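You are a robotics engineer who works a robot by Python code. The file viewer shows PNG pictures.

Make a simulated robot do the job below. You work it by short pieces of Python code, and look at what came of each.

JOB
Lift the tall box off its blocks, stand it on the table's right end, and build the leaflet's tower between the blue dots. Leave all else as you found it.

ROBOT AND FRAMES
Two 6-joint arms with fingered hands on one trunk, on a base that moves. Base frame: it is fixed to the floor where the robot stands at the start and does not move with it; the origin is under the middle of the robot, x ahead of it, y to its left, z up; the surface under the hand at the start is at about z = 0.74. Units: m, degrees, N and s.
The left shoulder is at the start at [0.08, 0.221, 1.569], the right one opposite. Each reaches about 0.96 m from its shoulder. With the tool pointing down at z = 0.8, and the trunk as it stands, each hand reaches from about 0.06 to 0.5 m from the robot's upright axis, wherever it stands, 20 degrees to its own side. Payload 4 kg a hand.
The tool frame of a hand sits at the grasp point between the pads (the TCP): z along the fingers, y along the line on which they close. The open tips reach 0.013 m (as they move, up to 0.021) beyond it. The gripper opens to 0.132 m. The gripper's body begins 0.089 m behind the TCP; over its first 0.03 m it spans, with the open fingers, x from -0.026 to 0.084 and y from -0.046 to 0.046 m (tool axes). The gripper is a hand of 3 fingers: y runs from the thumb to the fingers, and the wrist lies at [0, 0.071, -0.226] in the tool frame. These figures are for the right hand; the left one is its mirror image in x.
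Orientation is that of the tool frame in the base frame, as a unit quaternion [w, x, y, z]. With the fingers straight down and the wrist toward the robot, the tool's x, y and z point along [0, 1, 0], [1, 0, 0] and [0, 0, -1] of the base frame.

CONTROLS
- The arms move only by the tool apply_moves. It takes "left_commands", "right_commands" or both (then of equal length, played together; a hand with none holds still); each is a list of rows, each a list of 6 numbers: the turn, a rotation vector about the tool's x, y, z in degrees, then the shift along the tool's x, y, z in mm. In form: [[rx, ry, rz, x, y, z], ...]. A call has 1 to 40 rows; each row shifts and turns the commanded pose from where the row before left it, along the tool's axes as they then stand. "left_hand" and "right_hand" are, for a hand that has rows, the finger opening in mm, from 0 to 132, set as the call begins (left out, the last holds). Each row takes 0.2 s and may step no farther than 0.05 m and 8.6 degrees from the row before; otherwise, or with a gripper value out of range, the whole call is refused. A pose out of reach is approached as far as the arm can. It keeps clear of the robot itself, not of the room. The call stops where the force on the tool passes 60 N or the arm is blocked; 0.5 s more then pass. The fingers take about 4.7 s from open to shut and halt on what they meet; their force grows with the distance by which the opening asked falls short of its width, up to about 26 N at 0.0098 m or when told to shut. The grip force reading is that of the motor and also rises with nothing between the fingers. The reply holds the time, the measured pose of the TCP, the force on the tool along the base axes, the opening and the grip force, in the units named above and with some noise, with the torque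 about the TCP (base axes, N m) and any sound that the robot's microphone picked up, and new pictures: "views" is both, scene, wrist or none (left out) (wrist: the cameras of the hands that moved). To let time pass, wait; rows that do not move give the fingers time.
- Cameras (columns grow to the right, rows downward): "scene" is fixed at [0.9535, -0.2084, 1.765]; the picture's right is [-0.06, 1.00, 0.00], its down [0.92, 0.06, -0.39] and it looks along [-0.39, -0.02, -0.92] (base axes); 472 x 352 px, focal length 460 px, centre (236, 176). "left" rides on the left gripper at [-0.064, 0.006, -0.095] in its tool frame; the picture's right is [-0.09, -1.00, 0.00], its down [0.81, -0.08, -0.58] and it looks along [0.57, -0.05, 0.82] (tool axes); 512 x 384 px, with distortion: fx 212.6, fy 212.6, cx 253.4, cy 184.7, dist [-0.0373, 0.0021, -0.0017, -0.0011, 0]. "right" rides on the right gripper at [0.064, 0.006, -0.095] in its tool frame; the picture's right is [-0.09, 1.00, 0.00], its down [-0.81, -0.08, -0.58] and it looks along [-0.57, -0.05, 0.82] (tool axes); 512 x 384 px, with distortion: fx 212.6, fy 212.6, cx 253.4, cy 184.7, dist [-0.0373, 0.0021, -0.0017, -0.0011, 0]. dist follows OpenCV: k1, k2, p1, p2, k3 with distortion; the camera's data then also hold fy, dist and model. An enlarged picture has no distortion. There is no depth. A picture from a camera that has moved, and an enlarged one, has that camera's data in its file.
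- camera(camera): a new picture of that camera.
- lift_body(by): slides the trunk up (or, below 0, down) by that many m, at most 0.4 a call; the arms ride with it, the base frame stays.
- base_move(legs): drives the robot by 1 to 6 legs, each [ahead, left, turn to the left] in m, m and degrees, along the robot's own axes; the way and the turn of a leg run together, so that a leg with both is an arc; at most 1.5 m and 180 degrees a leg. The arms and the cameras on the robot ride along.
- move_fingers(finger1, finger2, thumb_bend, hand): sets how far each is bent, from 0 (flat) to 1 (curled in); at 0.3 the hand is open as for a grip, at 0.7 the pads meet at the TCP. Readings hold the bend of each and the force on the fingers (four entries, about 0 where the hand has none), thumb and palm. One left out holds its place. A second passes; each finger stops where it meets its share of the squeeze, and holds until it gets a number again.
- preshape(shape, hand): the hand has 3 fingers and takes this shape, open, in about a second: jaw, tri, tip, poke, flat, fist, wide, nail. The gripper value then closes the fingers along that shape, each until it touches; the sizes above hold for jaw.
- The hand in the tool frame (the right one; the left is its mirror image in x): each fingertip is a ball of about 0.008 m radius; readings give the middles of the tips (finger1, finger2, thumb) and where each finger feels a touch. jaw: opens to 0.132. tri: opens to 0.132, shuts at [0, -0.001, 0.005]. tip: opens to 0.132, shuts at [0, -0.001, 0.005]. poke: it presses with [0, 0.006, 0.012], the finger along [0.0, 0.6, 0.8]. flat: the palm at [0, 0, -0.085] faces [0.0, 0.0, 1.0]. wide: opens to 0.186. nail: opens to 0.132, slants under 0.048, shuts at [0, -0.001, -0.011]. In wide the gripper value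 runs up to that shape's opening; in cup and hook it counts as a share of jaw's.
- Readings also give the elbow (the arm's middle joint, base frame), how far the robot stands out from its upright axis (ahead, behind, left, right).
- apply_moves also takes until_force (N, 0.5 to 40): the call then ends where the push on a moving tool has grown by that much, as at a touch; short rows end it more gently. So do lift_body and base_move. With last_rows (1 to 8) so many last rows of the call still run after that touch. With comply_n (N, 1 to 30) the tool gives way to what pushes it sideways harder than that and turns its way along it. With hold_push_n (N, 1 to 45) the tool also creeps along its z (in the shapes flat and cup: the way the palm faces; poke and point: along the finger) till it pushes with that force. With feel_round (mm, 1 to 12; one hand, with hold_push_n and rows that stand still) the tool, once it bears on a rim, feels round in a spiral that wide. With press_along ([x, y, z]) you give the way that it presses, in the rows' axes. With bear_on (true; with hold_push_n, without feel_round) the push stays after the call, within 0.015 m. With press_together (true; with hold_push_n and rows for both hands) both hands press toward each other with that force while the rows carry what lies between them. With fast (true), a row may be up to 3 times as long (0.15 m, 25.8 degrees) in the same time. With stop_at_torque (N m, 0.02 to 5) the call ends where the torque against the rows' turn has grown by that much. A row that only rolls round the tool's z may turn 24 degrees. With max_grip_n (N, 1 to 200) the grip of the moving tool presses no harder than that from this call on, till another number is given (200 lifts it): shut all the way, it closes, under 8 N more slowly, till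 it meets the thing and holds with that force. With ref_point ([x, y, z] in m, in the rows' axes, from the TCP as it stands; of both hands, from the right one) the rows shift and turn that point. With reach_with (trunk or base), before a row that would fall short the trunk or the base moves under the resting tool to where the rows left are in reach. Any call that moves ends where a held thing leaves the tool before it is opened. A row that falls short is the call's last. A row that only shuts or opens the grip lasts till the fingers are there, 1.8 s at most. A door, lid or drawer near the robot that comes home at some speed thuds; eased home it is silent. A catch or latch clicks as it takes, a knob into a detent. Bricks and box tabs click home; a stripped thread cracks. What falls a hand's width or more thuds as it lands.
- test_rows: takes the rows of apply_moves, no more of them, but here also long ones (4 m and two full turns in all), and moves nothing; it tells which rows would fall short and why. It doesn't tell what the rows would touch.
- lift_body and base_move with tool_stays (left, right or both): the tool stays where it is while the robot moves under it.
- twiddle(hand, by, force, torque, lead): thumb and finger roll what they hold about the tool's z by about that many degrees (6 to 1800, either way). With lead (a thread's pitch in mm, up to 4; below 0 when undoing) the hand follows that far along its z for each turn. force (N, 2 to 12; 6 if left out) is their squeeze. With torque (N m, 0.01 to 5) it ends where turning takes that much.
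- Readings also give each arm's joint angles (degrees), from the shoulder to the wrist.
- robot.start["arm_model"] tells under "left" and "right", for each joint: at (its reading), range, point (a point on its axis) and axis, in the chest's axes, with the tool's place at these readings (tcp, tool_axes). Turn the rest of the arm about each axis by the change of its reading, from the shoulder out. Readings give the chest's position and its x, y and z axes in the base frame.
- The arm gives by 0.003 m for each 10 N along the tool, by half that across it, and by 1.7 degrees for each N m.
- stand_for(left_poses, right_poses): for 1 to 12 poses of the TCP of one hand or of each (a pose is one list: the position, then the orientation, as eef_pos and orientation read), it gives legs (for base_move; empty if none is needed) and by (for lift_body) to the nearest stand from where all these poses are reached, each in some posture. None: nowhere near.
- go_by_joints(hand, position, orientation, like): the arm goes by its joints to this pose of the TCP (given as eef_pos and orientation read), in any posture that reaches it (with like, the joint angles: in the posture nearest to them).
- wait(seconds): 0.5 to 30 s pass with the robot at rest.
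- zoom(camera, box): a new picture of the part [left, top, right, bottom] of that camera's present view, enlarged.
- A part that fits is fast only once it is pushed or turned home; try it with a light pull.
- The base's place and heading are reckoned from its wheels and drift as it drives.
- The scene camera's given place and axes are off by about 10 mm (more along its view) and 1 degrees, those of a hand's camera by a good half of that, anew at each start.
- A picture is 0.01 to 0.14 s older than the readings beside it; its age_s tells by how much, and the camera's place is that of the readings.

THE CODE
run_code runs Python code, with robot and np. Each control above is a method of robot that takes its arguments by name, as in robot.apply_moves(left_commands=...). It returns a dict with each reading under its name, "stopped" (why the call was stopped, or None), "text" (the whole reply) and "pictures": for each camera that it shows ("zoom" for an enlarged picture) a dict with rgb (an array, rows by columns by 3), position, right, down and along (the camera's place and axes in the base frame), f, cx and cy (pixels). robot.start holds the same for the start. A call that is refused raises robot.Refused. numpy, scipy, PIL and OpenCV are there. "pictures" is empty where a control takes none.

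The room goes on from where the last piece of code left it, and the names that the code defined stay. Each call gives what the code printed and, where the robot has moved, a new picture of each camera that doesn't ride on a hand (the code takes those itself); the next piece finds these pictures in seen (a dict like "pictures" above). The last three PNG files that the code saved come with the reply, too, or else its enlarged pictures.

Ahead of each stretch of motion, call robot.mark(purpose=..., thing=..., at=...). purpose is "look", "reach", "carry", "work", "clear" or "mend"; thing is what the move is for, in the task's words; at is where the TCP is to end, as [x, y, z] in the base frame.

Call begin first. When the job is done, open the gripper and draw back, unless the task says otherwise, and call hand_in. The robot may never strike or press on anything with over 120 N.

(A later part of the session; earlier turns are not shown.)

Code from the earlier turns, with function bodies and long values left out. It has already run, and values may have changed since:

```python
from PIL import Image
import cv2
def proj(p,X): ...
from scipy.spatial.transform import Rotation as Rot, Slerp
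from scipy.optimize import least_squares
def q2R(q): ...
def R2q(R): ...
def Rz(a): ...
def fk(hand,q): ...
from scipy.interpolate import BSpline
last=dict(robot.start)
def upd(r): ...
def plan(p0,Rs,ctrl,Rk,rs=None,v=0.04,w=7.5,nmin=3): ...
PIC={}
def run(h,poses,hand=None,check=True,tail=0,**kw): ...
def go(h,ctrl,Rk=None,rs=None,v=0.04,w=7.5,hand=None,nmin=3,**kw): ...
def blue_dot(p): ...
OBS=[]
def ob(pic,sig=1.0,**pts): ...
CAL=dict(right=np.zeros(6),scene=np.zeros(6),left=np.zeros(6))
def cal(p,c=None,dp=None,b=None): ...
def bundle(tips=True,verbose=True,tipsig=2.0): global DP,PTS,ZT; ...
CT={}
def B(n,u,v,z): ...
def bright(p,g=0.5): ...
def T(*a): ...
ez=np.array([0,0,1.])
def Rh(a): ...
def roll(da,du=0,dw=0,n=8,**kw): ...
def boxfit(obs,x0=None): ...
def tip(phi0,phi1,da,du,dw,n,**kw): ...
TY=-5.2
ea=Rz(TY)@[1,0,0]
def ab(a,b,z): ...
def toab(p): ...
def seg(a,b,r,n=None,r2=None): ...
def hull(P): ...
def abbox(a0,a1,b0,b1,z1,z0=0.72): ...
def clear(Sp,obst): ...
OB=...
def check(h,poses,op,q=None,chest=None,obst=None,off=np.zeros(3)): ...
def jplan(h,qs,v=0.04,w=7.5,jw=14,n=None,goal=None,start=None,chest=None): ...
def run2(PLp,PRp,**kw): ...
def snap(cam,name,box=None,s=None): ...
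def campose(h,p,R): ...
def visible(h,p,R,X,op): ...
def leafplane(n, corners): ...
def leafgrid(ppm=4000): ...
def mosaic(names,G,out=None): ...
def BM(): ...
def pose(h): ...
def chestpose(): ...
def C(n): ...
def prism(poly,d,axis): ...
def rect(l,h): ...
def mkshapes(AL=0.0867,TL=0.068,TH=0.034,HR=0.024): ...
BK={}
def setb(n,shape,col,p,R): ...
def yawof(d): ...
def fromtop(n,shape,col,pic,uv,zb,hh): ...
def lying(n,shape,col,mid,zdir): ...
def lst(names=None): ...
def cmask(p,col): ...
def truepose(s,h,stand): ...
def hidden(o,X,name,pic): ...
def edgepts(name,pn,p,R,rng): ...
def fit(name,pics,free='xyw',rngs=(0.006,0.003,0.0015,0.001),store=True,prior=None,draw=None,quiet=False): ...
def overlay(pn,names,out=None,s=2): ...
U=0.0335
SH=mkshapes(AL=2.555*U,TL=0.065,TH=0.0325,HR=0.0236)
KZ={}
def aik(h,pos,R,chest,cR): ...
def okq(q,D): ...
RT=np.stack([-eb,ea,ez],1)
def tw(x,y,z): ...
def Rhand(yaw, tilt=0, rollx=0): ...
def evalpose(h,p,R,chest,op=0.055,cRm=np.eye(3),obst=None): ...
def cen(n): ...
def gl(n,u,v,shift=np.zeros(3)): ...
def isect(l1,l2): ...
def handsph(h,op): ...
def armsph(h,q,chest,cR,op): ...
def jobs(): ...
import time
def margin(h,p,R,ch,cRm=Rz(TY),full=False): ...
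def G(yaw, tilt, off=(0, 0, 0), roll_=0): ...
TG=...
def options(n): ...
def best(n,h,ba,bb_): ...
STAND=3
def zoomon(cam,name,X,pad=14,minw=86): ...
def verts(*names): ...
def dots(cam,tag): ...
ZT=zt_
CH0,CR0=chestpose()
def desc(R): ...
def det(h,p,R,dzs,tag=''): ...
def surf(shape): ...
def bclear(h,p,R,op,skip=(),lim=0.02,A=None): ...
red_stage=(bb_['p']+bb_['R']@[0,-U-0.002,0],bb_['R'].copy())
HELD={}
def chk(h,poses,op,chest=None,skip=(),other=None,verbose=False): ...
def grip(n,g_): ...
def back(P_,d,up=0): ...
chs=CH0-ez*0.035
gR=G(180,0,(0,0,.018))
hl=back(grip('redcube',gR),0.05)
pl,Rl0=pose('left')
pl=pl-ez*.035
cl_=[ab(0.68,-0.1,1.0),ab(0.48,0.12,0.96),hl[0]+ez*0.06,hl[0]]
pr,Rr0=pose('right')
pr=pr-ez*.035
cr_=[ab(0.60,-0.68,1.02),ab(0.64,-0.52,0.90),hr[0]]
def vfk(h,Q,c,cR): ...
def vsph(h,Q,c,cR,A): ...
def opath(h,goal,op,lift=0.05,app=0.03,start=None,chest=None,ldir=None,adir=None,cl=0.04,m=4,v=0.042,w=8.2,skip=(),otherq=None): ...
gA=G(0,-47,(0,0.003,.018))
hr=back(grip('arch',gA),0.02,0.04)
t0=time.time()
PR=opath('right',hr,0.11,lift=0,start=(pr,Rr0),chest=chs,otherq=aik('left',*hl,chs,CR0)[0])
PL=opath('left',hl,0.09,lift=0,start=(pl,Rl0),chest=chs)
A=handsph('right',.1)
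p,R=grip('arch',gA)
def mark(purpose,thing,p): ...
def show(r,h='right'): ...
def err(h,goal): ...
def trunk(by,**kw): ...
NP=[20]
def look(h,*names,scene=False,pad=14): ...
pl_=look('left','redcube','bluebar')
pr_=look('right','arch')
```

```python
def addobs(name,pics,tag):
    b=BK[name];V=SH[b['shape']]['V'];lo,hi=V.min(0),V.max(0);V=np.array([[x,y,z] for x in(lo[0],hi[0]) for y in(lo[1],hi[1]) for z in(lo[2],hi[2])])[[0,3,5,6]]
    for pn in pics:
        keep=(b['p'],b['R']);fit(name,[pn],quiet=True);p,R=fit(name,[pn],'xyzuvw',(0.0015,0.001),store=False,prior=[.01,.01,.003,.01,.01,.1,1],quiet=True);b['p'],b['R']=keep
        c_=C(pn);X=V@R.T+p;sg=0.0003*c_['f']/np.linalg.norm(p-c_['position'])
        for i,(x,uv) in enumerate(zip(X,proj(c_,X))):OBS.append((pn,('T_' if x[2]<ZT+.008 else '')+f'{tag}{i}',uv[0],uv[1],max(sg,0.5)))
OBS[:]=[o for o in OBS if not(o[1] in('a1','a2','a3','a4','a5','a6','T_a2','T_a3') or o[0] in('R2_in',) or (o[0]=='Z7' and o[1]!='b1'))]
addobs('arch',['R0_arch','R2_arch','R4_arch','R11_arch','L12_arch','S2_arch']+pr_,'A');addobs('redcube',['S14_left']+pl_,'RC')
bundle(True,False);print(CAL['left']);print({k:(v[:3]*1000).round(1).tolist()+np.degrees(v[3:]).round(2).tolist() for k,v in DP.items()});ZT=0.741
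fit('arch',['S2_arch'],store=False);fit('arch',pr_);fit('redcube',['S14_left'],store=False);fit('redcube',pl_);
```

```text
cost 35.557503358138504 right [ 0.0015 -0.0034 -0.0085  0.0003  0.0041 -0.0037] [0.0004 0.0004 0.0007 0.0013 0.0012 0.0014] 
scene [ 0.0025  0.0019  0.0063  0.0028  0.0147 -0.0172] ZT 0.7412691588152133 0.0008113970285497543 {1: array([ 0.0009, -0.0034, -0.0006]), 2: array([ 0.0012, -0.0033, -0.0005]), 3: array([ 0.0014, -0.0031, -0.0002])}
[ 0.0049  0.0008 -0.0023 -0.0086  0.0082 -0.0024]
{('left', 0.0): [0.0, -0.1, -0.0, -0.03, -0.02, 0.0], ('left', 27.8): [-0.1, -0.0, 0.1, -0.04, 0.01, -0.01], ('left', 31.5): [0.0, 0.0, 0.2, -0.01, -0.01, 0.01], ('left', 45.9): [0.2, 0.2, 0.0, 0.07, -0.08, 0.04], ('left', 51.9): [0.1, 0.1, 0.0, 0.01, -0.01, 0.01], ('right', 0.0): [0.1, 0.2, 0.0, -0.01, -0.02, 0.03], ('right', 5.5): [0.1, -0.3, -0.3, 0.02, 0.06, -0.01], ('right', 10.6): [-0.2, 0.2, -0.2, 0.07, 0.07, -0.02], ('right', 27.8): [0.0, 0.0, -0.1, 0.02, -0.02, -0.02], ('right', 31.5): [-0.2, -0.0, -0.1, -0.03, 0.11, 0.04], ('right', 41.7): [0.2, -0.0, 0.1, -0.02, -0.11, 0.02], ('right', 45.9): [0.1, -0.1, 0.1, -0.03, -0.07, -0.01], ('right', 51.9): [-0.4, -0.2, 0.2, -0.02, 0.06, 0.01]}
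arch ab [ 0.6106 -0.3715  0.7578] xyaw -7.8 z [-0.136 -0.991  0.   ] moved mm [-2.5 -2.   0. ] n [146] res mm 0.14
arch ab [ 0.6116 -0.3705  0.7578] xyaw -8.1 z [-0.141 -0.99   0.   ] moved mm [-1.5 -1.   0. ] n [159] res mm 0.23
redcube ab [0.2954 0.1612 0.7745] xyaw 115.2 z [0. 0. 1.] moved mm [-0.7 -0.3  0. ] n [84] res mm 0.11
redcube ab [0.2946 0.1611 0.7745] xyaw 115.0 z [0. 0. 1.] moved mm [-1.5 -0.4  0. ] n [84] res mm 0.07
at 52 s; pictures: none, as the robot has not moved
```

```python
def line(h,goal,v=0.018,nmin=3,via=()):
    p0,Rs=pose(h);return plan(p0,Rs,list(via)+[goal[0]],[goal[1]],v=v,nmin=nmin)
def hold(h,n):
    p,R=pose(h);b=BK[n];HELD[h]=(n,R.T@(b['p']-p),R.T@b['R'])
def sync():
    for h,(n,tp,tR) in HELD.items():p,R=pose(h);BK[n].update(p=p+R@tp,R=R@tR)
_upd=upd
def upd(r):_upd(r);sync();return r
gl=grip('redcube',gR);gr=grip('arch',gA)
PL=line('left',gl);PR=line('right',gr);chk('right',PR,0.106)
r=run2(PL,PR,left_hand=46,right_hand=100);err('left',gl);err('right',gr)
Z6_=[[0.]*6]
r=upd(robot.apply_moves(left_commands=Z6_,right_commands=Z6_,left_hand=0,right_hand=0,max_grip_n=12));show(r,'left');show(r);print(r['left_fingertips'],r['right_fingertips'])
pl_=look('left','redcube');fit('redcube',pl_,'xyzuvw');pr_=look('right','arch');fit('arch',pr_,'xyzuvw')
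Image.fromarray(np.hstack([overlay(pl_[0],['redcube','bluebar'],'t',1),overlay(pr_[0],['arch'],'t',1)])).save('t.png')
```

```text
right 6 rows Dmax 0.712 w -92.0 -81.0 r -12.0 -0.0 dq 7.0 clear mm {'table': (3, 6), 'stand': (15, 3), 'arch': (6, 6)}
left t 53.7 stop None ab [0.2954 0.1611 0.7964] F [0.9, -0.5, 0.1] op 0.0457 ff [0.1, 0.1, 0.0, 0.1, 0.0, 0.1] q [88.0, -2.0, 0.0, 75.0, -28.0, -39.0, -137.0] chest z 1.5336 {}
right t 53.7 stop None ab [ 0.61   -0.3914  0.7658] F [0.9, 0.5, -1.0] op 0.1003 ff [0.0, 0.0, 0.0, 0.0, 0.0, 0.0] q [-21.0, 16.0, 0.0, 32.0, 51.0, -82.0, -11.0] chest z 1.5336 {}
  err mm [ 0.7 -0.  -0.6] deg [0.3 0.2 0. ]
  err mm [ 1.3 -0.   1.8] deg [-0.1 -0.1  0.2]
left t 55.2 stop None ab [0.2954 0.161  0.7964] F [-0.4, 0.9, -0.1] op 0.0289 ff [6.6, 6.2, 0.1, 0.1, 12.8, 0.1] q [88.0, -2.0, 0.0, 75.0, -28.0, -39.0, -137.0] chest z 1.5336 {'left_mean force': [-0.13, -0.01, 0.19]}
right t 55.2 stop None ab [ 0.6099 -0.3914  0.7656] F [-0.3, -0.1, 0.3] op 0.0802 ff [5.2, 6.4, 0.1, 0.0, 11.7, 0.0] q [-21.0, 16.0, 0.0, 32.0, 51.0, -82.0, -10.0] chest z 1.5336 {'right_mean force': [0.14, 0.05, 0.01]}
[[-0.0123, 0.0238, 0.0052], [0.012, 0.0226, 0.0063], [-0.0004, -0.023, 0.0039]] [[0.0126, 0.0504, 0.0049], [-0.0121, 0.0498, 0.0047], [0.0003, -0.0481, 0.0043]]
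redcube ab [0.297  0.1604 0.7756] xyaw 115.7 z [-0.007 -0.038  0.999] moved mm [ 2.3 -0.7  1.1] n [72] res mm 0.02
arch ab [ 0.6165 -0.3714  0.7583] xyaw -7.7 z [-0.135 -0.991  0.009] moved mm [ 4.9 -0.9  0.6] n [157] res mm 0.14
at 55 s; pictures: scene, t.png
```

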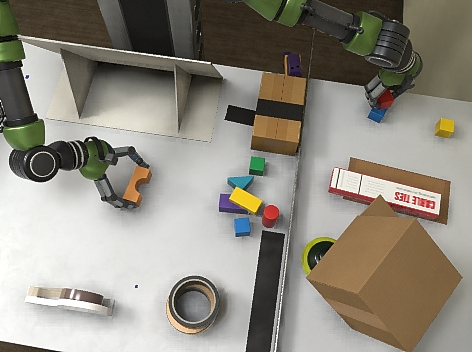

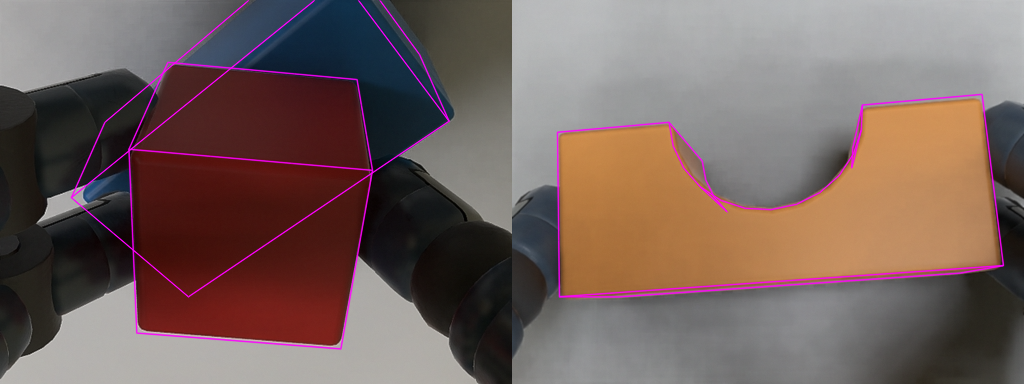

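```python
ps=look(None,'arch',scene=True);fit('arch',ps,store=False);fit('arch',pr_,store=False);fit('arch',ps+pr_,'xyzuvw',store=False)
ps2=look(None,'redcube','bluebar',scene=True);fit('redcube',ps2,store=False);fit('redcube',ps2+pl_,'xyzuvw',store=False);fit('bluebar',ps2)
ims=[]
for h,n in(('left','redcube'),('right','arch')):
    pn=look(h,n,pad=45)[0];im=overlay(pn,[n],'t',1);p,R=pose(h);X=np.array(last[h+'_fingertips'])@R.T+p;c_=C(pn)
    for (u,v),x in zip(proj(c_,X),X):cv2.circle(im,(int(u),int(v)),int(c_['f']*.008/((x-c_['position'])@c_['along'])),(0,255,0),1)
    ims.append(im);print(last[h+'_touch'])
Image.fromarray(np.hstack(ims)).save('t.png')
```

```text
arch ab [ 0.6149 -0.3723  0.7583] xyaw -7.4 z [-0.129 -0.992  0.009] moved mm [-1.7 -1.   0. ] n [119] res mm 0.21
arch ab [ 0.6165 -0.3714  0.7583] xyaw -7.8 z [-0.135 -0.991  0.009] moved mm [0. 0. 0.] n [158] res mm 0.14
arch ab [ 0.6159 -0.3717  0.7609] xyaw -7.7 z [-0.133 -0.991 -0.016] moved mm [-0.6 -0.3  2.6] n [119, 149] res mm 0.15
redcube ab [0.2971 0.1593 0.7756] xyaw 115.1 z [-0.008 -0.038  0.999] moved mm [ 0.2 -1.1  0. ] n [43] res mm 0.07
redcube ab [0.2972 0.16   0.7759] xyaw 115.3 z [-0.031 -0.037  0.999] moved mm [ 0.2 -0.4  0.2] n [43, 72] res mm 0.11
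bluebar ab [0.298 0.161 0.741] xyaw 159.8 z [0. 0. 1.] moved mm [-0.8  0.3  0. ] n [58] res mm 0.09
[[-0.0121, 0.0169, 0.0046], [0.0113, 0.0172, 0.0051], [0.0002, -0.0169, 0.0042]]
[[0.0119, 0.0444, 0.0051], [-0.0125, 0.0449, 0.0046], [0.0005, -0.042, 0.0038]]
at 55 s; pictures: t.png
```

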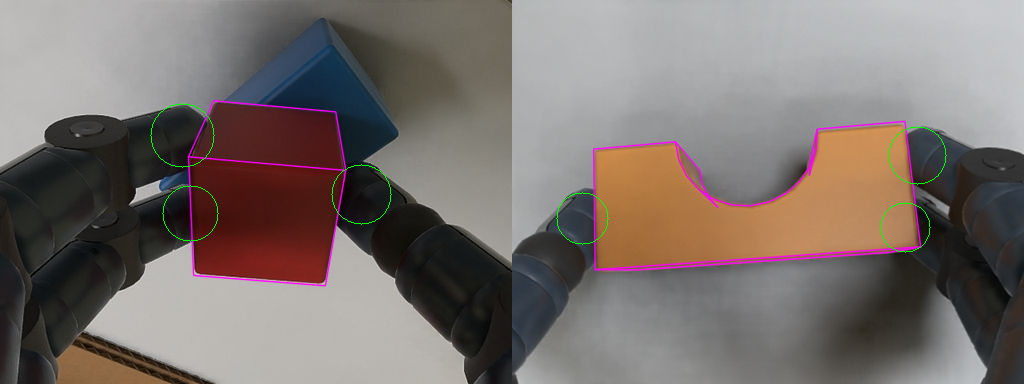

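```python
hold('left','redcube');hold('right','arch')
def held_goal(h,p,R):
    n,tp,tR=HELD[h];Rg=R@tR.T;return p-Rg@tp,Rg
def qpose(h,q):
    p,R,_=vfk(h,np.array([q],float),*chestpose());return p[0],R[0]
for q in([35,15,0,95,45,-95,50],[45,15,0,100,45,-95,40],[40,20,0,90,45,-90,60]):
    P_=qpose('right',q);chk('right',[P_],0.085,verbose=True);chk('right',[(P_[0]-ez*.09,P_[1])],0.085,chestpose()[0]-ez*.09)
park=qpose('right',[35,15,0,95,45,-95,50])
PR=opath('right',park,0.085,lift=0.035,app=0,ldir=(ez+0.5*ea))
gs=held_goal('left',*red_stage);hl=(gs[0]+ez*0.012+red_stage[1]@[0,-0.002,0],gs[1])
PL=opath('left',hl,0.033,lift=0.04,app=0.05,otherq=[35,15,0,95,45,-95,50],adir=ez+red_stage[1]@[0,-0.15,0])
chk('left',PL,0.033,other=PR);chk('right',PR,0.085,other=PL)
```

```text
1 [ 0.841  -0.9299  1.0841] [ 35.  15.   0.  95.  45. -95.  50.]
right 1 rows Dmax 0.541 w -95.0 -95.0 r 50.0 50.0 dq 0 clear mm {}
right 1 rows Dmax 0.541 w -95.0 -95.0 r 50.0 50.0 dq 0 clear mm {}
1 [ 0.8068 -1.0225  1.1343] [ 45.  15.   0. 100.  45. -95.  40.]
right 1 rows Dmax 0.5197 w -95.0 -95.0 r 40.0 40.0 dq 0 clear mm {'magic': (-1, 1), 'held-magic': (5, 1)}
right 1 rows Dmax 0.5197 w -95.0 -95.0 r 40.0 40.0 dq 0 clear mm {'magic': (-1, 1), 'held-magic': (5, 1)}
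1 [ 0.8403 -1.0066  1.0961] [ 40.  20.   0.  90.  45. -90.  60.]
right 1 rows Dmax 0.5613 w -90.0 -90.0 r 60.0 60.0 dq 0 clear mm {'magic': (9, 1), 'held-magic': (23, 1)}
right 1 rows Dmax 0.5613 w -90.0 -90.0 r 60.0 60.0 dq 0 clear mm {'magic': (9, 1), 'held-magic': (23, 1)}
left 18 rows Dmax 0.6798 w -90.0 -42.0 r -137.0 -70.0 dq 8.0 clear mm {'table': (19, 18), 'rail': (32, 17), 'held-bluebar': (14, 1), 'held-table': (12, 18), 'bluecube': (2, 18), 'held-bluecube': (4, 18)}
right 19 rows Dmax 0.7058 w -103.0 -84.0 r -9.0 50.0 dq 8.0 clear mm {'table': (14, 1), 'stand': (19, 1), 'held-table': (10, 1)}
at 55 s; pictures: none, as the robot has not moved
```

```python
qp=[24,-3,0,110,35,-95,35];park=qpose('right',qp);chk('right',[park],0.085,verbose=True);chk('right',[(park[0]-ez*.09,park[1])],0.085,chestpose()[0]-ez*.09)
PR=opath('right',park,0.085,lift=0.035,app=0,ldir=(ez+0.5*ea));chk('right',PR,0.085,other=PL)
mark('carry','red cube, off the blue bar',gs[0])
r=run2(PL,PR);err('left',hl)
def inhand(h,pics,free='xyzuvw'):
    n=HELD[h][0];fit(n,pics,free,prior=[.01,.01,.01,.05,.05,.1,1]);hold(h,n)
def view(pics,names,extra=()):
    ims=[overlay(p,list(names)+list(extra),'t',1) for p in pics];H=max(i.shape[0] for i in ims)
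    Image.fromarray(np.hstack([np.pad(i,((0,H-i.shape[0]),(0,0),(0,0))) for i in ims])).save('t.png')
ps=look('left','redcube','bluecube',scene=True);inhand('left',ps[:1]);fit('redcube',ps,'xyzuvw',store=False);fit('bluecube',ps[:1],store=False);view(ps,['redcube','bluecube'])
```

```text
1 [ 0.7735 -0.8018  1.0349] [ 24.  -3.   0. 110.  35. -95.  35.]
right 1 rows Dmax 0.4743 w -95.0 -95.0 r 35.0 35.0 dq 0 clear mm {}
right 1 rows Dmax 0.4743 w -95.0 -95.0 r 35.0 35.0 dq 0 clear mm {'stand': (3, 1), 'tallbox': (25, 1)}
right 15 rows Dmax 0.7056 w -99.0 -84.0 r -9.0 35.0 dq 10.0 clear mm {'table': (15, 1), 'stand': (19, 1), 'held-table': (10, 1)}
left t 60.2 stop None ab [ 0.7031 -0.1226  0.775 ] F [0.1, 0.6, 0.2] op 0.0289 ff [6.3, 5.7, 0.1, 0.0, 12.1, 0.1] q [9.0, 13.0, 0.0, 53.0, -39.0, -76.0, -71.0] chest z 1.5334 {}
right t 60.2 stop None ab [ 0.7758 -0.804   1.0361] F [0.1, -0.8, -0.8] op 0.0801 ff [5.5, 6.6, 0.1, 0.0, 12.3, 0.1] q [24.0, -3.0, 0.0, 111.0, 35.0, -96.0, 35.0] chest z 1.5334 {}
  err mm [-0.9 -0.   1.2] deg [-0.1  0.2  0.1]
redcube ab [ 0.7019 -0.1228  0.7535] xyaw 105.2 z [0.036 0.025 0.999] moved mm [-2.2  1.4 -0.8] n [55] res mm 0.05
redcube ab [ 0.7036 -0.1223  0.7529] xyaw 104.9 z [-0.033  0.006  0.999] moved mm [ 1.7  0.5 -0.6] n [53, 18] res mm 0.08
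bluecube ab [ 0.6675 -0.1337  0.741 ] xyaw 106.0 z [0. 0. 1.] moved mm [-1.5  0.5  0. ] n [60] res mm 0.17
at 60 s; pictures: scene, t.png
```

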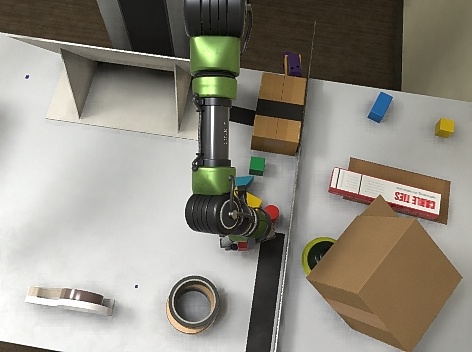

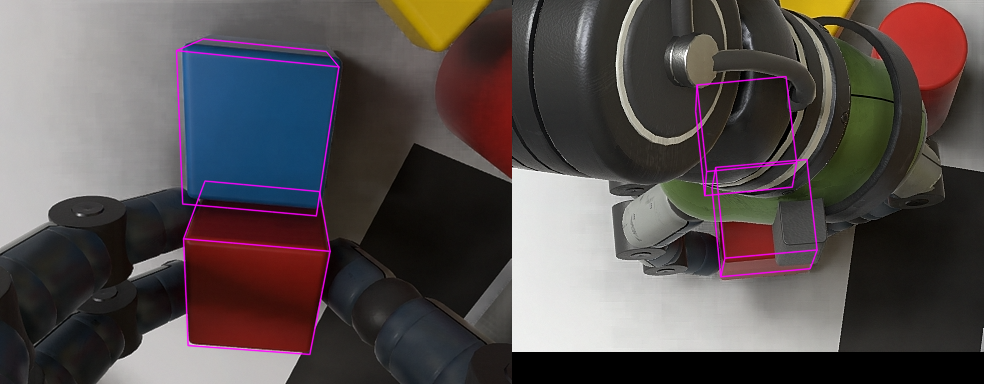

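```python
# tilt in the hand: as it lay flat when gripped
Rpick=truepose(PIC['L23']['state'],'left',3)[1];n,tp,tR=HELD['left'];HELD['left']=(n,tp,Rpick.T@Rz(yawof((Rpick@tR)[:,0])));sync()
def inhand(h,pics,free='xyzw'):
    n=HELD[h][0];fit(n,pics,free,prior=[.01,.01,.0005,.003,.003,.1,1],rngs=(0.004,0.002,0.001));hold(h,n);print('  in tool',(HELD[h][1]*1000).round(1))
keep=dict(BK['redcube']);BK['redcube'].update(p=ab(0.296,0.161,ZT+U),R=Rz(115+TY));fit('redcube',['L23']);pp,Rp_=truepose(PIC['L23']['state'],'left',3)
HELD['left']=('redcube',Rp_.T@(BK['redcube']['p']-pp),Rp_.T@BK['redcube']['R']);print(HELD['left'][1]);sync();fit('redcube',ps[:1],store=False,rngs=(0.002,0.001))
fit('bluecube',ps[:1]);bb_=BK['bluecube'];red_stage=(bb_['p']+bb_['R']@[0,-U-0.002,0],bb_['R'].copy())
def setdown(h,p,R,above=0.003,step=0.001,n=9,f=2.0):
    g_=held_goal(h,p,R);r=run(h,line(h,(g_[0]+ez*above,g_[1]),v=0.008));err(h,g_)
    p0,Rs=pose(h);d=(g_[0]-p0)*[1,1,0]
    r=run(h,[(p0-ez*step*i+d*min(1,i/2)*0.7,Rs) for i in range(1,n+1)],until_force=f);err(h,g_);return r
r=setdown('left',*red_stage)
```

```text
redcube ab [0.2976 0.1599 0.7745] xyaw 114.5 z [0. 0. 1.] moved mm [ 1.6 -1.1  0. ] n [73] res mm 0.17
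[0.0016 0.002  0.0219]
redcube ab [ 0.7025 -0.1231  0.7531] xyaw 104.7 z [0.018 0.038 0.999] moved mm [-2.2  1.7  0. ] n [54] res mm 0.08
bluecube ab [ 0.6675 -0.1337  0.741 ] xyaw 106.0 z [0. 0. 1.] moved mm [-1.5  0.5  0. ] n [60] res mm 0.17
3 rows
left t 61.3 stop None ab [ 0.7004 -0.1227  0.7664] F [-0.2, -0.5, -0.4] op 0.0289 ff [5.8, 6.0, 0.0, 0.1, 11.7, 0.1] q [8.0, 13.0, 0.0, 51.0, -41.0, -75.0, -67.0] chest z 1.5334 {}
  err mm [ 0.8 -0.1  3.5] deg [-0.1 -0.2 -0.2]
9 rows
left t 63.2 stop stopped in row 7 (left hand): the force on the tool changed by as much ab [ 0.6986 -0.123   0.7622] F [0.2, 0.7, 0.7] op 0.0294 ff [5.9, 6.6, 0.1, 0.0, 12.4, 0.0] q [8.0, 13.0, 0.0, 50.0, -42.0, -74.0, -66.0] chest z 1.5334 {}
  err mm [-1.  -0.4 -0.7] deg [-0.1 -0.2 -0.2]
at 63 s; pictures: scene
```

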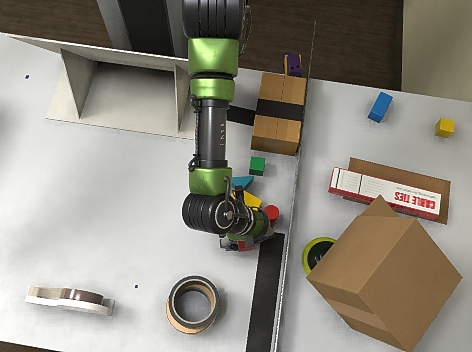

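```python
seen_t=set()
for n,p in PIC.items():
    h=p['cam']
    if h=='scene' or (h,p['state']['t']) in seen_t:continue
    seen_t.add((h,p['state']['t']));s_=p['state'];tr=q2R(s_[h+'_orientation']);print(n,(tr.T@(p['position']-s_[h+'_eef_pos'])*1000).round(1),(tr.T@p['along']).round(3),(tr.T@p['right']).round(3))
ps=look('left','redcube','bluecube');fit('redcube',ps,store=False);fit('bluecube',ps,store=False);print(last['left_fingertips'],last['left_touch'])
```

```text
R0 [ 63.5   4.7 -96. ] [-0.571 -0.052  0.819] [-0.093  0.996 -0.002]
L0 [-62.9   5.8 -94.9] [ 0.573 -0.054  0.818] [-0.093 -0.996 -0.001]
R1 [ 63.6   6.2 -95.2] [-0.571 -0.052  0.819] [-0.094  0.996 -0.002]
R2 [ 63.    8.1 -95.8] [-0.573 -0.053  0.818] [-0.092  0.996  0.   ]
R3 [ 63.4   7.2 -96. ] [-0.571 -0.053  0.819] [-0.094  0.996 -0.001]
R4 [ 61.9   5.9 -96.4] [-0.571 -0.056  0.819] [-0.093  0.996  0.003]
R5 [ 63.1   5.9 -94.6] [-0.574 -0.05   0.818] [-0.092  0.996 -0.003]
R6 [ 62.6   6.7 -96.4] [-0.572 -0.053  0.819] [-0.093  0.996 -0.001]
R7 [ 63.4   5.3 -96.9] [-0.572 -0.053  0.819] [-0.091  0.996  0.001]
R8 [ 60.9   6.  -95.5] [-0.572 -0.054  0.819] [-0.092  0.996  0.002]
R9 [ 60.4   5.6 -95.6] [-0.571 -0.053  0.819] [-0.092  0.996 -0.001]
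R10 [ 61.7   3.8 -94.5] [-0.57  -0.053  0.82 ] [-0.092  0.996  0.   ]
R11 [ 63.1   5.9 -95.7] [-0.573 -0.053  0.818] [-0.094  0.996 -0.002]
L11 [-63.    6.8 -95.2] [ 0.571 -0.052  0.819] [-0.092 -0.996  0.   ]
R12 [ 61.7   5.8 -95.6] [-0.572 -0.052  0.819] [-0.092  0.996 -0.   ]
L12 [-62.8   7.1 -95.1] [ 0.572 -0.056  0.819] [-0.095 -0.996 -0.002]
R13 [ 63.4   6.7 -96.3] [-0.57  -0.053  0.82 ] [-0.096  0.995 -0.002]
R14 [ 62.6   6.7 -94.7] [-0.571 -0.053  0.819] [-0.094  0.996 -0.001]
R15_00 [ 62.2   5.2 -96.5] [-0.574 -0.051  0.817] [-0.092  0.996 -0.002]
R16_dotA [ 64.1   4.8 -94.8] [-0.572 -0.051  0.818] [-0.092  0.996 -0.002]
L16_dotA [-64.3   5.9 -95.1] [ 0.575 -0.053  0.816] [-0.095 -0.995  0.002]
L21 [-65.3   7.2 -93.1] [ 0.574 -0.054  0.817] [-0.092 -0.996 -0.001]
R22 [ 64.1   6.6 -94.2] [-0.573 -0.054  0.818] [-0.093  0.996  0.001]
L23 [-62.9   7.5 -94.8] [ 0.573 -0.053  0.818] [-0.093 -0.996  0.001]
R24 [ 63.6   8.  -93.8] [-0.573 -0.055  0.817] [-0.094  0.996  0.001]
L29 [-64.4   5.2 -94. ] [ 0.575 -0.051  0.816] [-0.091 -0.996  0.002]
redcube ab [ 0.7006 -0.1222  0.7403] xyaw 106.5 z [-0.004  0.001  1.   ] moved mm [-0.1  2.2  0. ] n [44] res mm 0.2
bluecube ab [ 0.6662 -0.1342  0.741 ] xyaw 104.6 z [0. 0. 1.] moved mm [-1.3 -0.5  0. ] n [50] res mm 0.05
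[[-0.0121, 0.0226, 0.0046], [0.0127, 0.022, 0.0057], [-0.0003, -0.0246, 0.0041]] [[-0.0127, 0.0159, 0.0048], [0.0118, 0.0162, 0.0055], [-0.0001, -0.018, 0.0043]]
at 63 s; pictures: 182_zoom.png
```

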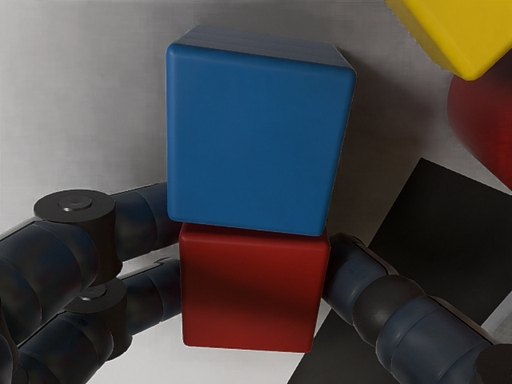

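```python
def snap(cam,name,box=None,s=None):
    r=robot.camera(camera=cam) if box is None else robot.zoom(camera=cam,box=box)
    p=r['pictures'][cam if box is None else 'zoom']
    if 'left_eef_pos' in r and r['left_eef_pos']!=last['left_eef_pos']:upd(r)
    p.update(cam=cam,state=dict(last),name=name,stand=STAND if cam!='scene' else 0,s=s or 2)
    im=Image.fromarray(p['rgb']);im.resize((im.width*p['s'],im.height*p['s']),Image.LANCZOS).save(name+'.png');PIC[name]=p;return p
r=robot.camera(camera='left');print([k for k in r][:8],r.get('left_eef_pos'),last['left_eef_pos'])
r=upd(robot.apply_moves(left_commands=[[0,0,0,0,1.0,0],[0,0,0,0,1.0,0]]))
mark('clear','red cube',pose('left')[0]+ez*0.06)
r=upd(robot.apply_moves(left_commands=Z6_,left_hand=46));show(r,'left');del HELD['left']
ps=look('left','redcube','bluecube');fit('redcube',ps);fit('bluecube',ps);BK['redcube'].update(p=BK['redcube']['p']*[1,1,0]+ez*ZT,R=Rz(yawof(BK['redcube']['R'][:,0])))
gB=G(180,15,(0,0,.019));print(desc(grip('bluebar',gB)[1]))
det('left',*grip('bluebar',gB),(0.035,));Rt=RT@Rz(180);det('left',tw(*TG['bluebar'])+Rt@gB[0],Rt@gB[1],(0.035,))
hl=back(grip('bluebar',gB),0.0,0.045);PL=opath('left',hl,0.08,lift=0.07);chk('left',PL,0.07)
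```

```text
['stopped', 'text', 'taken', 'pictures'] None [0.6832, -0.1825, 0.7622]
left t 65.1 stop None ab [ 0.6995 -0.1244  0.7609] F [-0.2, -0.3, 0.1] op 0.0455 ff [0.0, 0.1, 0.0, 0.0, 0.0, 0.0] q [8.0, 14.0, 0.0, 49.0, -42.0, -74.0, -66.0] chest z 1.5334 {'left_mean force': [-0.08, 0.19, 0.69]}
redcube ab [ 0.704  -0.1223  0.739 ] xyaw 106.9 z [-0.004  0.001  1.   ] moved mm [2.4 3.4 0. ] n [46] res mm 0.09
bluecube ab [ 0.6674 -0.1332  0.741 ] xyaw 104.5 z [0. 0. 1.] moved mm [-0.1  0.5  0. ] n [52] res mm 0.04
y-20
 y-20: [0.035 e66 w-52 r-72 c61] 
 y-90: [0.035 e38 w-85 r-24 c38] 
left 20 rows Dmax 0.6773 w -94.0 -57.0 r -92.0 -66.0 dq 9.0 clear mm {'table': (19, 1), 'stand': (29, 15), 'rail': (27, 1), 'bluecube': (19, 1), 'redcube': (18, 1), 'cyl': (17, 1)}
at 65 s; pictures: scene, 186_zoom.png
```

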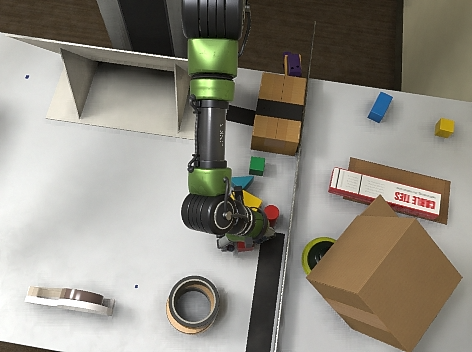

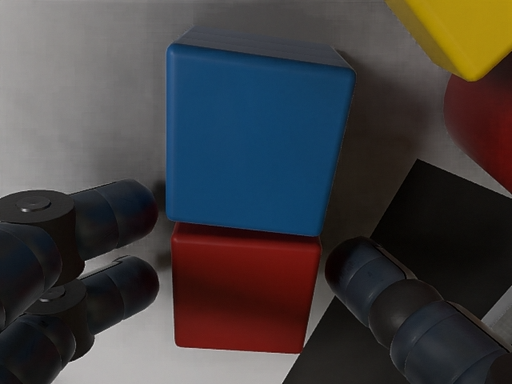

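```python
for h,sg in(('right',1),('left',-1)):
    al=np.array([-0.572*sg,-0.0529,0.8185]);al/=np.linalg.norm(al);rt=np.array([-0.0928,0.9957*sg,-0.0005]);rt-=al*(rt@al);rt/=np.linalg.norm(rt)
    CT[h]=dict(position=np.array([0.0636*sg,0.0062,-0.0951]),right=rt,down=np.cross(al,rt),along=al)
FUSED={}
def snap(cam,name,box=None,s=None):
    r=robot.camera(camera=cam) if box is None else robot.zoom(camera=cam,box=box)
    p=r['pictures'][cam if box is None else 'zoom']
    if cam!='scene':
        Rc=np.stack([CT[cam][k] for k in('right','down','along')],1)
        if FUSED.get(cam)!=last['t']:
            R=Rot.from_matrix([np.stack([p['right'],p['down'],p['along']],1)@Rc.T,q2R(last[cam+'_orientation'])]).mean().as_matrix()
            last[cam+'_eef_pos']=list((np.array(last[cam+'_eef_pos'])+p['position']-R@CT[cam]['position'])/2);last[cam+'_orientation']=R2q(R);FUSED[cam]=last['t'];sync()
        R=q2R(last[cam+'_orientation']);p.update(position=np.array(last[cam+'_eef_pos'])+R@CT[cam]['position'],right=R@Rc[:,0],down=R@Rc[:,1],along=R@Rc[:,2])
    p.update(cam=cam,state=dict(last),name=name,stand=STAND if cam!='scene' else 0,s=s or 2)
    im=Image.fromarray(p['rgb']);im.resize((im.width*p['s'],im.height*p['s']),Image.LANCZOS).save(name+'.png');PIC[name]=p;return p
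def take(h,n,g_,op,force=12,via=()):
    gl=grip(n,g_);P_=line(h,gl,via=via);chk(h,P_,op/1000,skip=(n,));run(h,P_,hand=op);err(h,gl)
    r=upd(robot.apply_moves(**{h+'_commands':Z6_,h+'_hand':0},max_grip_n=force));show(r,h);print(r.get(h+'_touch'))
    ps=look(h,n,pad=25);fit(n,ps);hold(h,n);print('  in tool',(HELD[h][1]*1000).round(1));return ps
mark('reach','blue bar',grip('bluebar',gB)[0])
run('left',PL,hand=86);err('left',hl)
p1=look('left','bluebar');fit('bluebar',p1,rngs=(0.003,0.0015,0.001));ps=look(None,'redcube','bluecube',scene=True);fit('redcube',ps);fit('bluecube',ps)
view(p1+ps,['bluebar','redcube','bluecube'])
```

```text
20 rows
left t 69.7 stop None ab [0.2993 0.1568 0.8099] F [0.8, -1.0, 0.8] op 0.0869 ff [0.0, 0.0, 0.0, 0.1, 0.0, 0.0] q [84.0, -4.0, 0.0, 79.0, -43.0, -58.0, -80.0] chest z 1.5345 {}
  err mm [ 1.7 -3.1  0.6] deg [0.1 0.1 0.3]
bluebar ab [0.2969 0.1613 0.741 ] xyaw 160.3 z [0. 0. 1.] moved mm [-1.1  0.3  0. ] n [118] res mm 0.09
redcube ab [ 0.7017 -0.1229  0.741 ] xyaw 106.7 z [0. 0. 1.] moved mm [-2.3 -0.6  0. ] n [84] res mm 0.12
bluecube ab [ 0.6672 -0.1335  0.741 ] xyaw 103.4 z [0. 0. 1.] moved mm [-0.2 -0.3  0. ] n [54] res mm 0.23
at 70 s; pictures: scene, t.png
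```

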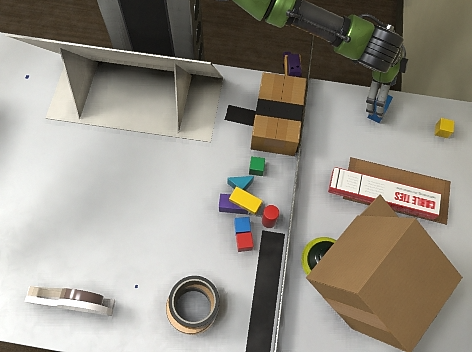

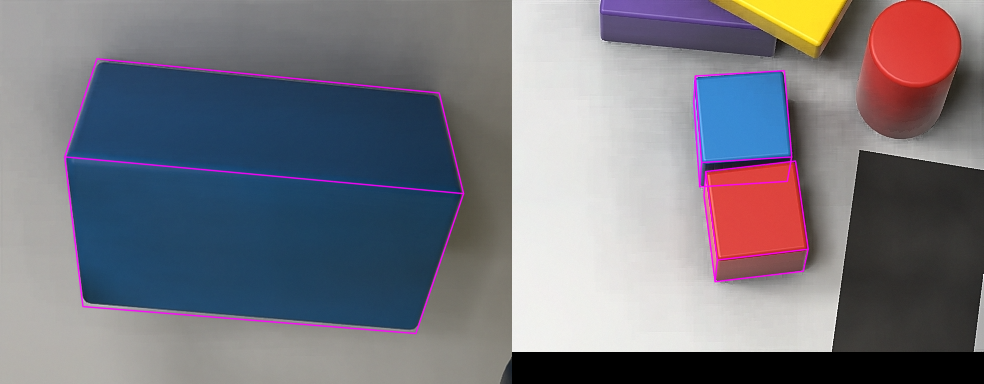

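```python
p1=take('left','bluebar',gB,80)
Rt=RT@Rz(180);tgt=(tw(*TG['bluebar']),Rt);gs=held_goal('left',*tgt);hl=(gs[0]+ez*0.012,gs[1])
PL=opath('left',hl,0.067,lift=0.04,app=0.04);chk('left',PL,0.067);chk('left',[gs],0.08,verbose=True);view(p1,['bluebar'])
```

```text
left 5 rows Dmax 0.6436 w -57.0 -52.0 r -79.0 -72.0 dq 4.0 clear mm {'table': (7, 5)}
5 rows
left t 71.2 stop None ab [0.2956 0.1612 0.763 ] F [-1.3, -0.2, -0.8] op 0.08 ff [0.0, 0.0, 0.0, 0.1, 0.0, 0.0] q [85.0, 0.0, 0.0, 65.0, -47.0, -51.0, -73.0] chest z 1.5345 {}
  err mm [-0.9  0.9 -1.3] deg [ 0.1  0.1 -0.2]
left t 72.5 stop None ab [0.2956 0.1612 0.7628] F [0.4, -0.4, -0.2] op 0.0628 ff [5.7, 5.7, 0.0, 0.0, 11.4, 0.1] q [85.0, 0.0, 0.0, 65.0, -47.0, -51.0, -73.0] chest z 1.5345 {'left_mean force': [0.16, 0.16, -0.04]}
[[-0.0112, 0.0352, 0.0048], [0.0117, 0.0347, 0.0049], [-0.0001, -0.0331, 0.0044]]
bluebar ab [0.2967 0.1607 0.741 ] xyaw 159.8 z [0. 0. 1.] moved mm [-0.2 -0.6  0. ] n [107] res mm 0.13
  in tool [-6.9  1.1 20.6]
left 24 rows Dmax 0.6955 w -97.0 -53.0 r -76.0 -26.0 dq 8.0 clear mm {'table': (18, 24), 'stand': (21, 19), 'held-table': (12, 24), 'held-smallbox': (34, 9)}
1 [ 0.6563 -0.4999  0.7627] [-48.  21.   0.  36. -35. -84. -24.]
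left 1 rows Dmax 0.7049 w -84.0 -84.0 r -24.0 -24.0 dq 0 clear mm {'table': (6, 1), 'held-table': (0, 1)}
at 73 s; pictures: scene, t.png
```

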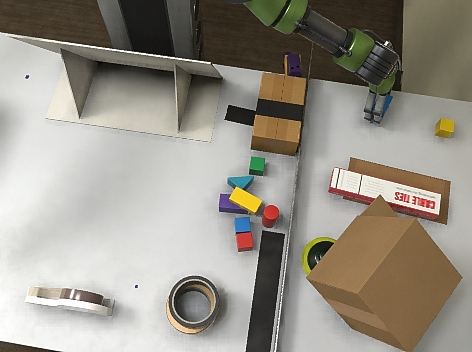

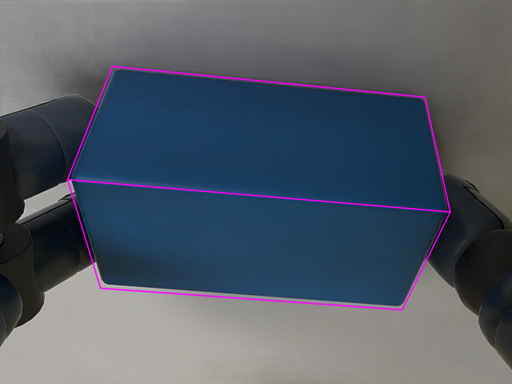

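```python
def setdown(h,p,R,above=0.003,step=0.001,n=8,f=2.0,via=()):
    g_=held_goal(h,p,R);r=run(h,line(h,(g_[0]+ez*above,g_[1]),v=0.008,via=[g_[0]+v for v in via]));err(h,g_)
    p0,Rs=pose(h);r=run(h,[(p0-ez*step*i,Rs) for i in range(1,n+1)],until_force=f);err(h,g_);return r
def flat(n,z):BK[n].update(p=BK[n]['p']*[1,1,0]+ez*z,R=Rz(yawof(BK[n]['R'][:,0])))
def release(h,op,z):
    n=HELD[h][0];mark('clear',n,pose(h)[0]+ez*0.06);r=upd(robot.apply_moves(**{h+'_commands':Z6_,h+'_hand':op}));del HELD[h];flat(n,z);show(r,h)
mark('carry','blue bar',gs[0]);run('left',PL);err('left',hl)
r=setdown('left',*tgt)
if r['stopped']:
    release('left',82,ZT);p1=look('left','bluebar',pad=25);fit('bluebar',p1)
    gP=G(-90,0,(-0.002,0,.011));print(desc(grip('plank',gP)[1]));hl=back(grip('plank',gP),0,0.035)
    PL=opath('left',hl,0.08,lift=0.045,app=0.02);chk('left',PL,0.07)
```

```text
24 rows
left t 78.6 stop None ab [ 0.6556 -0.5007  0.778 ] F [-0.2, 0.5, 0.1] op 0.0628 ff [6.0, 5.9, 0.1, 0.1, 11.9, 0.0] q [-48.0, 16.0, 0.0, 47.0, -35.0, -89.0, -26.0] chest z 1.5341 {}
  err mm [-0.7 -0.8  3.3] deg [-0.  -0.4  0.3]
4 rows
left t 79.8 stop None ab [ 0.6579 -0.4982  0.7662] F [0.2, -0.4, -0.7] op 0.0628 ff [6.0, 6.0, 0.1, 0.0, 12.0, 0.1] q [-48.0, 18.0, 0.0, 42.0, -36.0, -86.0, -25.0] chest z 1.5341 {}
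  err mm [1.6 1.7 3.5] deg [ 0.  -0.2 -0.2]
8 rows
left t 81.4 stop stopped in row 6 (left hand): the force on the tool changed by as much ab [ 0.6569 -0.4989  0.7643] F [-0.2, 0.6, 0.7] op 0.0627 ff [6.1, 6.1, 0.0, 0.0, 12.2, 0.0] q [-48.0, 18.0, 0.0, 41.0, -36.0, -85.0, -25.0] chest z 1.5341 {}
  err mm [0.6 1.  1.6] deg [ 0.  -0.1 -0.3]
left t 82.6 stop None ab [ 0.6569 -0.4988  0.7643] F [0.5, 0.6, 0.5] op 0.0811 ff [0.0, 0.0, 0.1, 0.0, 0.0, 0.0] q [-48.0, 18.0, 0.0, 40.0, -36.0, -85.0, -25.0] chest z 1.5341 {'left_mean force': [-0.13, 0.04, 0.04]}
bluebar ab [ 0.6572 -0.4983  0.741 ] xyaw 89.9 z [0. 0. 1.] moved mm [1.6 1.5 0. ] n [117] res mm 0.11
y-20
left 15 rows Dmax 0.6949 w -112.0 -87.0 r -36.0 -19.0 dq 11.0 clear mm {'table': (16, 1), 'bluebar': (1, 1)}
at 83 s; pictures: scene, 205_zoom.png
```

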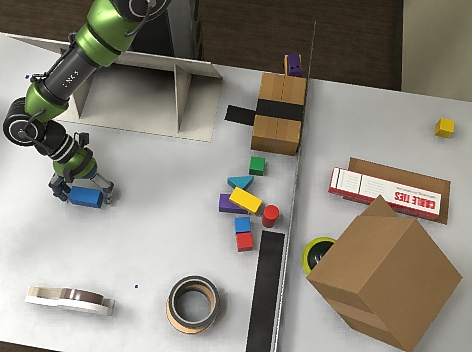

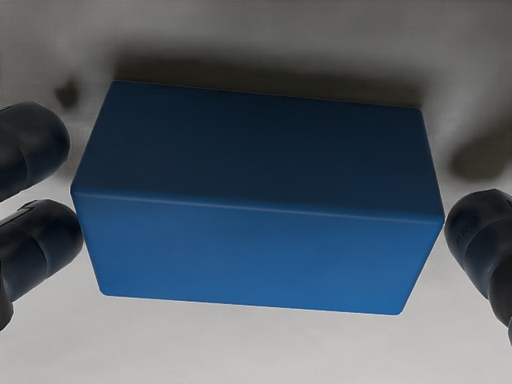

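```python
for qp in([36,3,0,112,55,-100,25],):
    park=qpose('right',qp);chk('right',[park],0.085,verbose=True);chk('right',[(park[0]-ez*.09,park[1])],0.085,chestpose()[0]-ez*.09)
PR=jplan('right',[last['right_joint angles'],qp],v=0.015,w=3,goal=park);chk('right',PR,0.085)
assert toab(park[0])[1]>-0.95 and park[0][2]>1.05
mark('reach','yellow plank, off the purple bar',grip('plank',gP)[0])
run2(PL,PR);err('left',hl)
p1=look('left','plank','purple','roof','bluecube');
for n in('plank','purple','roof','bluecube'):fit(n,p1,store=n=='plank',rngs=(0.003,0.0015,0.001))
ps=look(None,'bluebar',scene=True);fit('bluebar',ps);view(p1+ps,['plank','purple','roof','bluecube','bluebar'])
```

```text
1 [ 0.8035 -0.846   1.1433] [  36.    3.    0.  112.   55. -100.   25.]
right 1 rows Dmax 0.4648 w -100.0 -100.0 r 25.0 25.0 dq 0 clear mm {}
right 1 rows Dmax 0.4648 w -100.0 -100.0 r 25.0 25.0 dq 0 clear mm {'stand': (23, 1)}
right 11 rows Dmax 0.4747 w -100.0 -96.0 r 25.0 35.0 dq 2.0 clear mm {}
left t 86.3 stop None ab [ 0.6133 -0.1383  0.8241] F [-0.2, 0.0, 0.6] op 0.0813 ff [0.0, 0.0, 0.1, 0.0, 0.0, 0.0] q [13.0, 2.0, 0.0, 76.0, -22.0, -111.0, -35.0] chest z 1.5331 {}
right t 86.3 stop None ab [ 0.8041 -0.8456  1.1448] F [-0.5, 0.1, -0.5] op 0.0801 ff [5.5, 6.8, 0.0, 0.0, 12.3, 0.0] q [36.0, 3.0, 0.0, 113.0, 55.0, -100.0, 25.0] chest z 1.5331 {}
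  err mm [ 0.4 -0.3 -0.9] deg [-0.   0.3  0.2]
plank ab [ 0.6133 -0.1358  0.7745] xyaw 69.9 z [0. 0. 1.] moved mm [-0.3  0.4  0. ] n [102] res mm 0.16
purple ab [ 0.617  -0.1609  0.741 ] xyaw 93.7 z [0. 0. 1.] moved mm [-0.4  0.5  0. ] n [68] res mm 0.15
roof ab [ 0.5533 -0.156   0.7578] xyaw 104.2 z [0.97  0.245 0.   ] moved mm [-0.4  0.9  0. ] n [63] res mm 0.05
bluecube ab [ 0.667  -0.1337  0.741 ] xyaw 104.5 z [0. 0. 1.] moved mm [-0.1 -0.2  0. ] n [24] res mm 0.05
bluebar ab [ 0.6591 -0.4986  0.741 ] xyaw 90.1 z [0. 0. 1.] moved mm [ 2.  -0.3  0. ] n [67] res mm 0.06
at 86 s; pictures: scene, t.png
```

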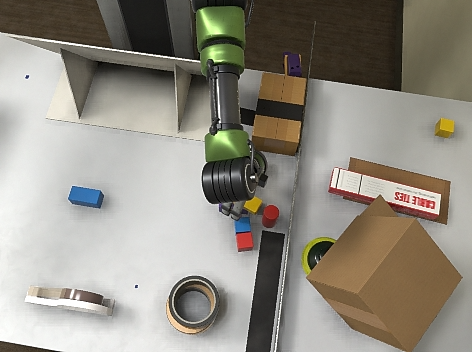

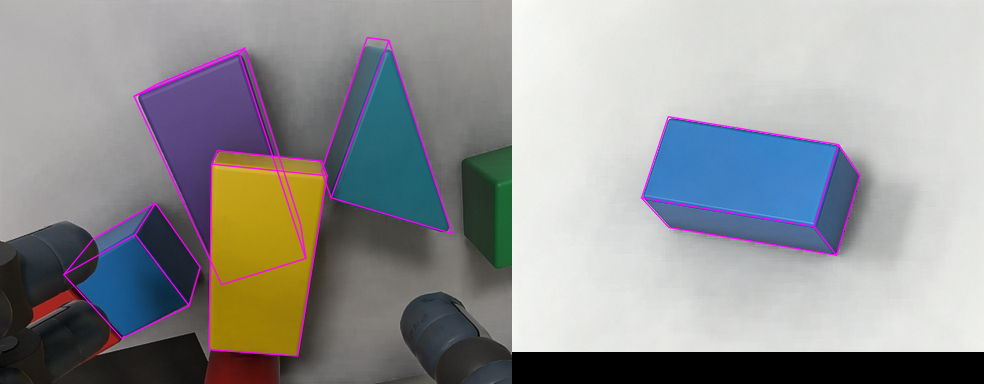

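```python
gP=G(-90,0,(-0.001,0,.0115))
def take(h,n,g_,op,force=12,via=(),v=0.018):
    gl=grip(n,g_);P_=line(h,gl,via=via,v=v);chk(h,P_,op/1000,skip=(n,));run(h,P_,hand=op);err(h,gl)
    r=upd(robot.apply_moves(**{h+'_commands':Z6_,h+'_hand':0},max_grip_n=force));show(r,h);print(r.get(h+'_touch'))
    ps=look(h,n,pad=25);fit(n,ps);hold(h,n);print('  in tool',(HELD[h][1]*1000).round(1));return ps
p1=take('left','plank',gP,48,v=0.009);view(p1,['plank'])
assert 0.025<last['left_opening']<0.035
tgt=(ab(0.63,-0.275,ZT),BK['plank']['R'].copy());gs=held_goal('left',*tgt);p0,Rs=pose('left')
PL=plan(p0,Rs,[p0+ez*0.022,(p0+gs[0])/2+ez*0.04,gs[0]+ez*0.04,gs[0]+ez*0.004],[gs[1]],v=0.022);chk('left',PL,0.033)
```

```text
left 6 rows Dmax 0.6425 w -111.0 -105.0 r -35.0 -33.0 dq 2.0 clear mm {'stand': (26, 6), 'bluecube': (4, 6), 'purple': (4, 6), 'roof': (14, 6)}
6 rows
left t 88.1 stop None ab [ 0.6123 -0.1377  0.7889] F [-0.9, 0.6, 0.3] op 0.0472 ff [0.1, 0.1, 0.0, 0.0, 0.1, 0.1] q [14.0, 4.0, 0.0, 67.0, -22.0, -105.0, -33.0] chest z 1.5331 {}
  err mm [-0.7 -1.  -1.6] deg [-0.2  0.  -0.1]
left t 89.7 stop None ab [ 0.6123 -0.1376  0.7888] F [0.9, 0.7, -0.5] op 0.0308 ff [5.8, 5.8, 0.0, 0.1, 11.6, 0.0] q [14.0, 4.0, 0.0, 67.0, -22.0, -105.0, -33.0] chest z 1.5331 {'left_mean force': [0.02, -0.33, -0.03]}
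[[-0.0126, 0.0167, 0.0045], [0.0099, 0.0173, 0.0052], [0.0004, -0.0173, 0.0031]]
plank ab [ 0.6132 -0.1359  0.7745] xyaw 70.1 z [0. 0. 1.] moved mm [-0.1 -0.1  0. ] n [100] res mm 0.19
  in tool [ 0.9 -0.  14.7]
left 10 rows Dmax 0.6732 w -112.0 -103.0 r -33.0 -12.0 dq 5.0 clear mm {'table': (6, 10), 'stand': (22, 10), 'bluecube': (12, 1), 'purple': (9, 1), 'roof': (17, 1), 'held-bluecube': (14, 1), 'held-purple': (7, 1), 'held-cyl': (17, 1), 'held-roof': (10, 1), 'held-table': (4, 10)}
at 90 s; pictures: scene, t.png
```

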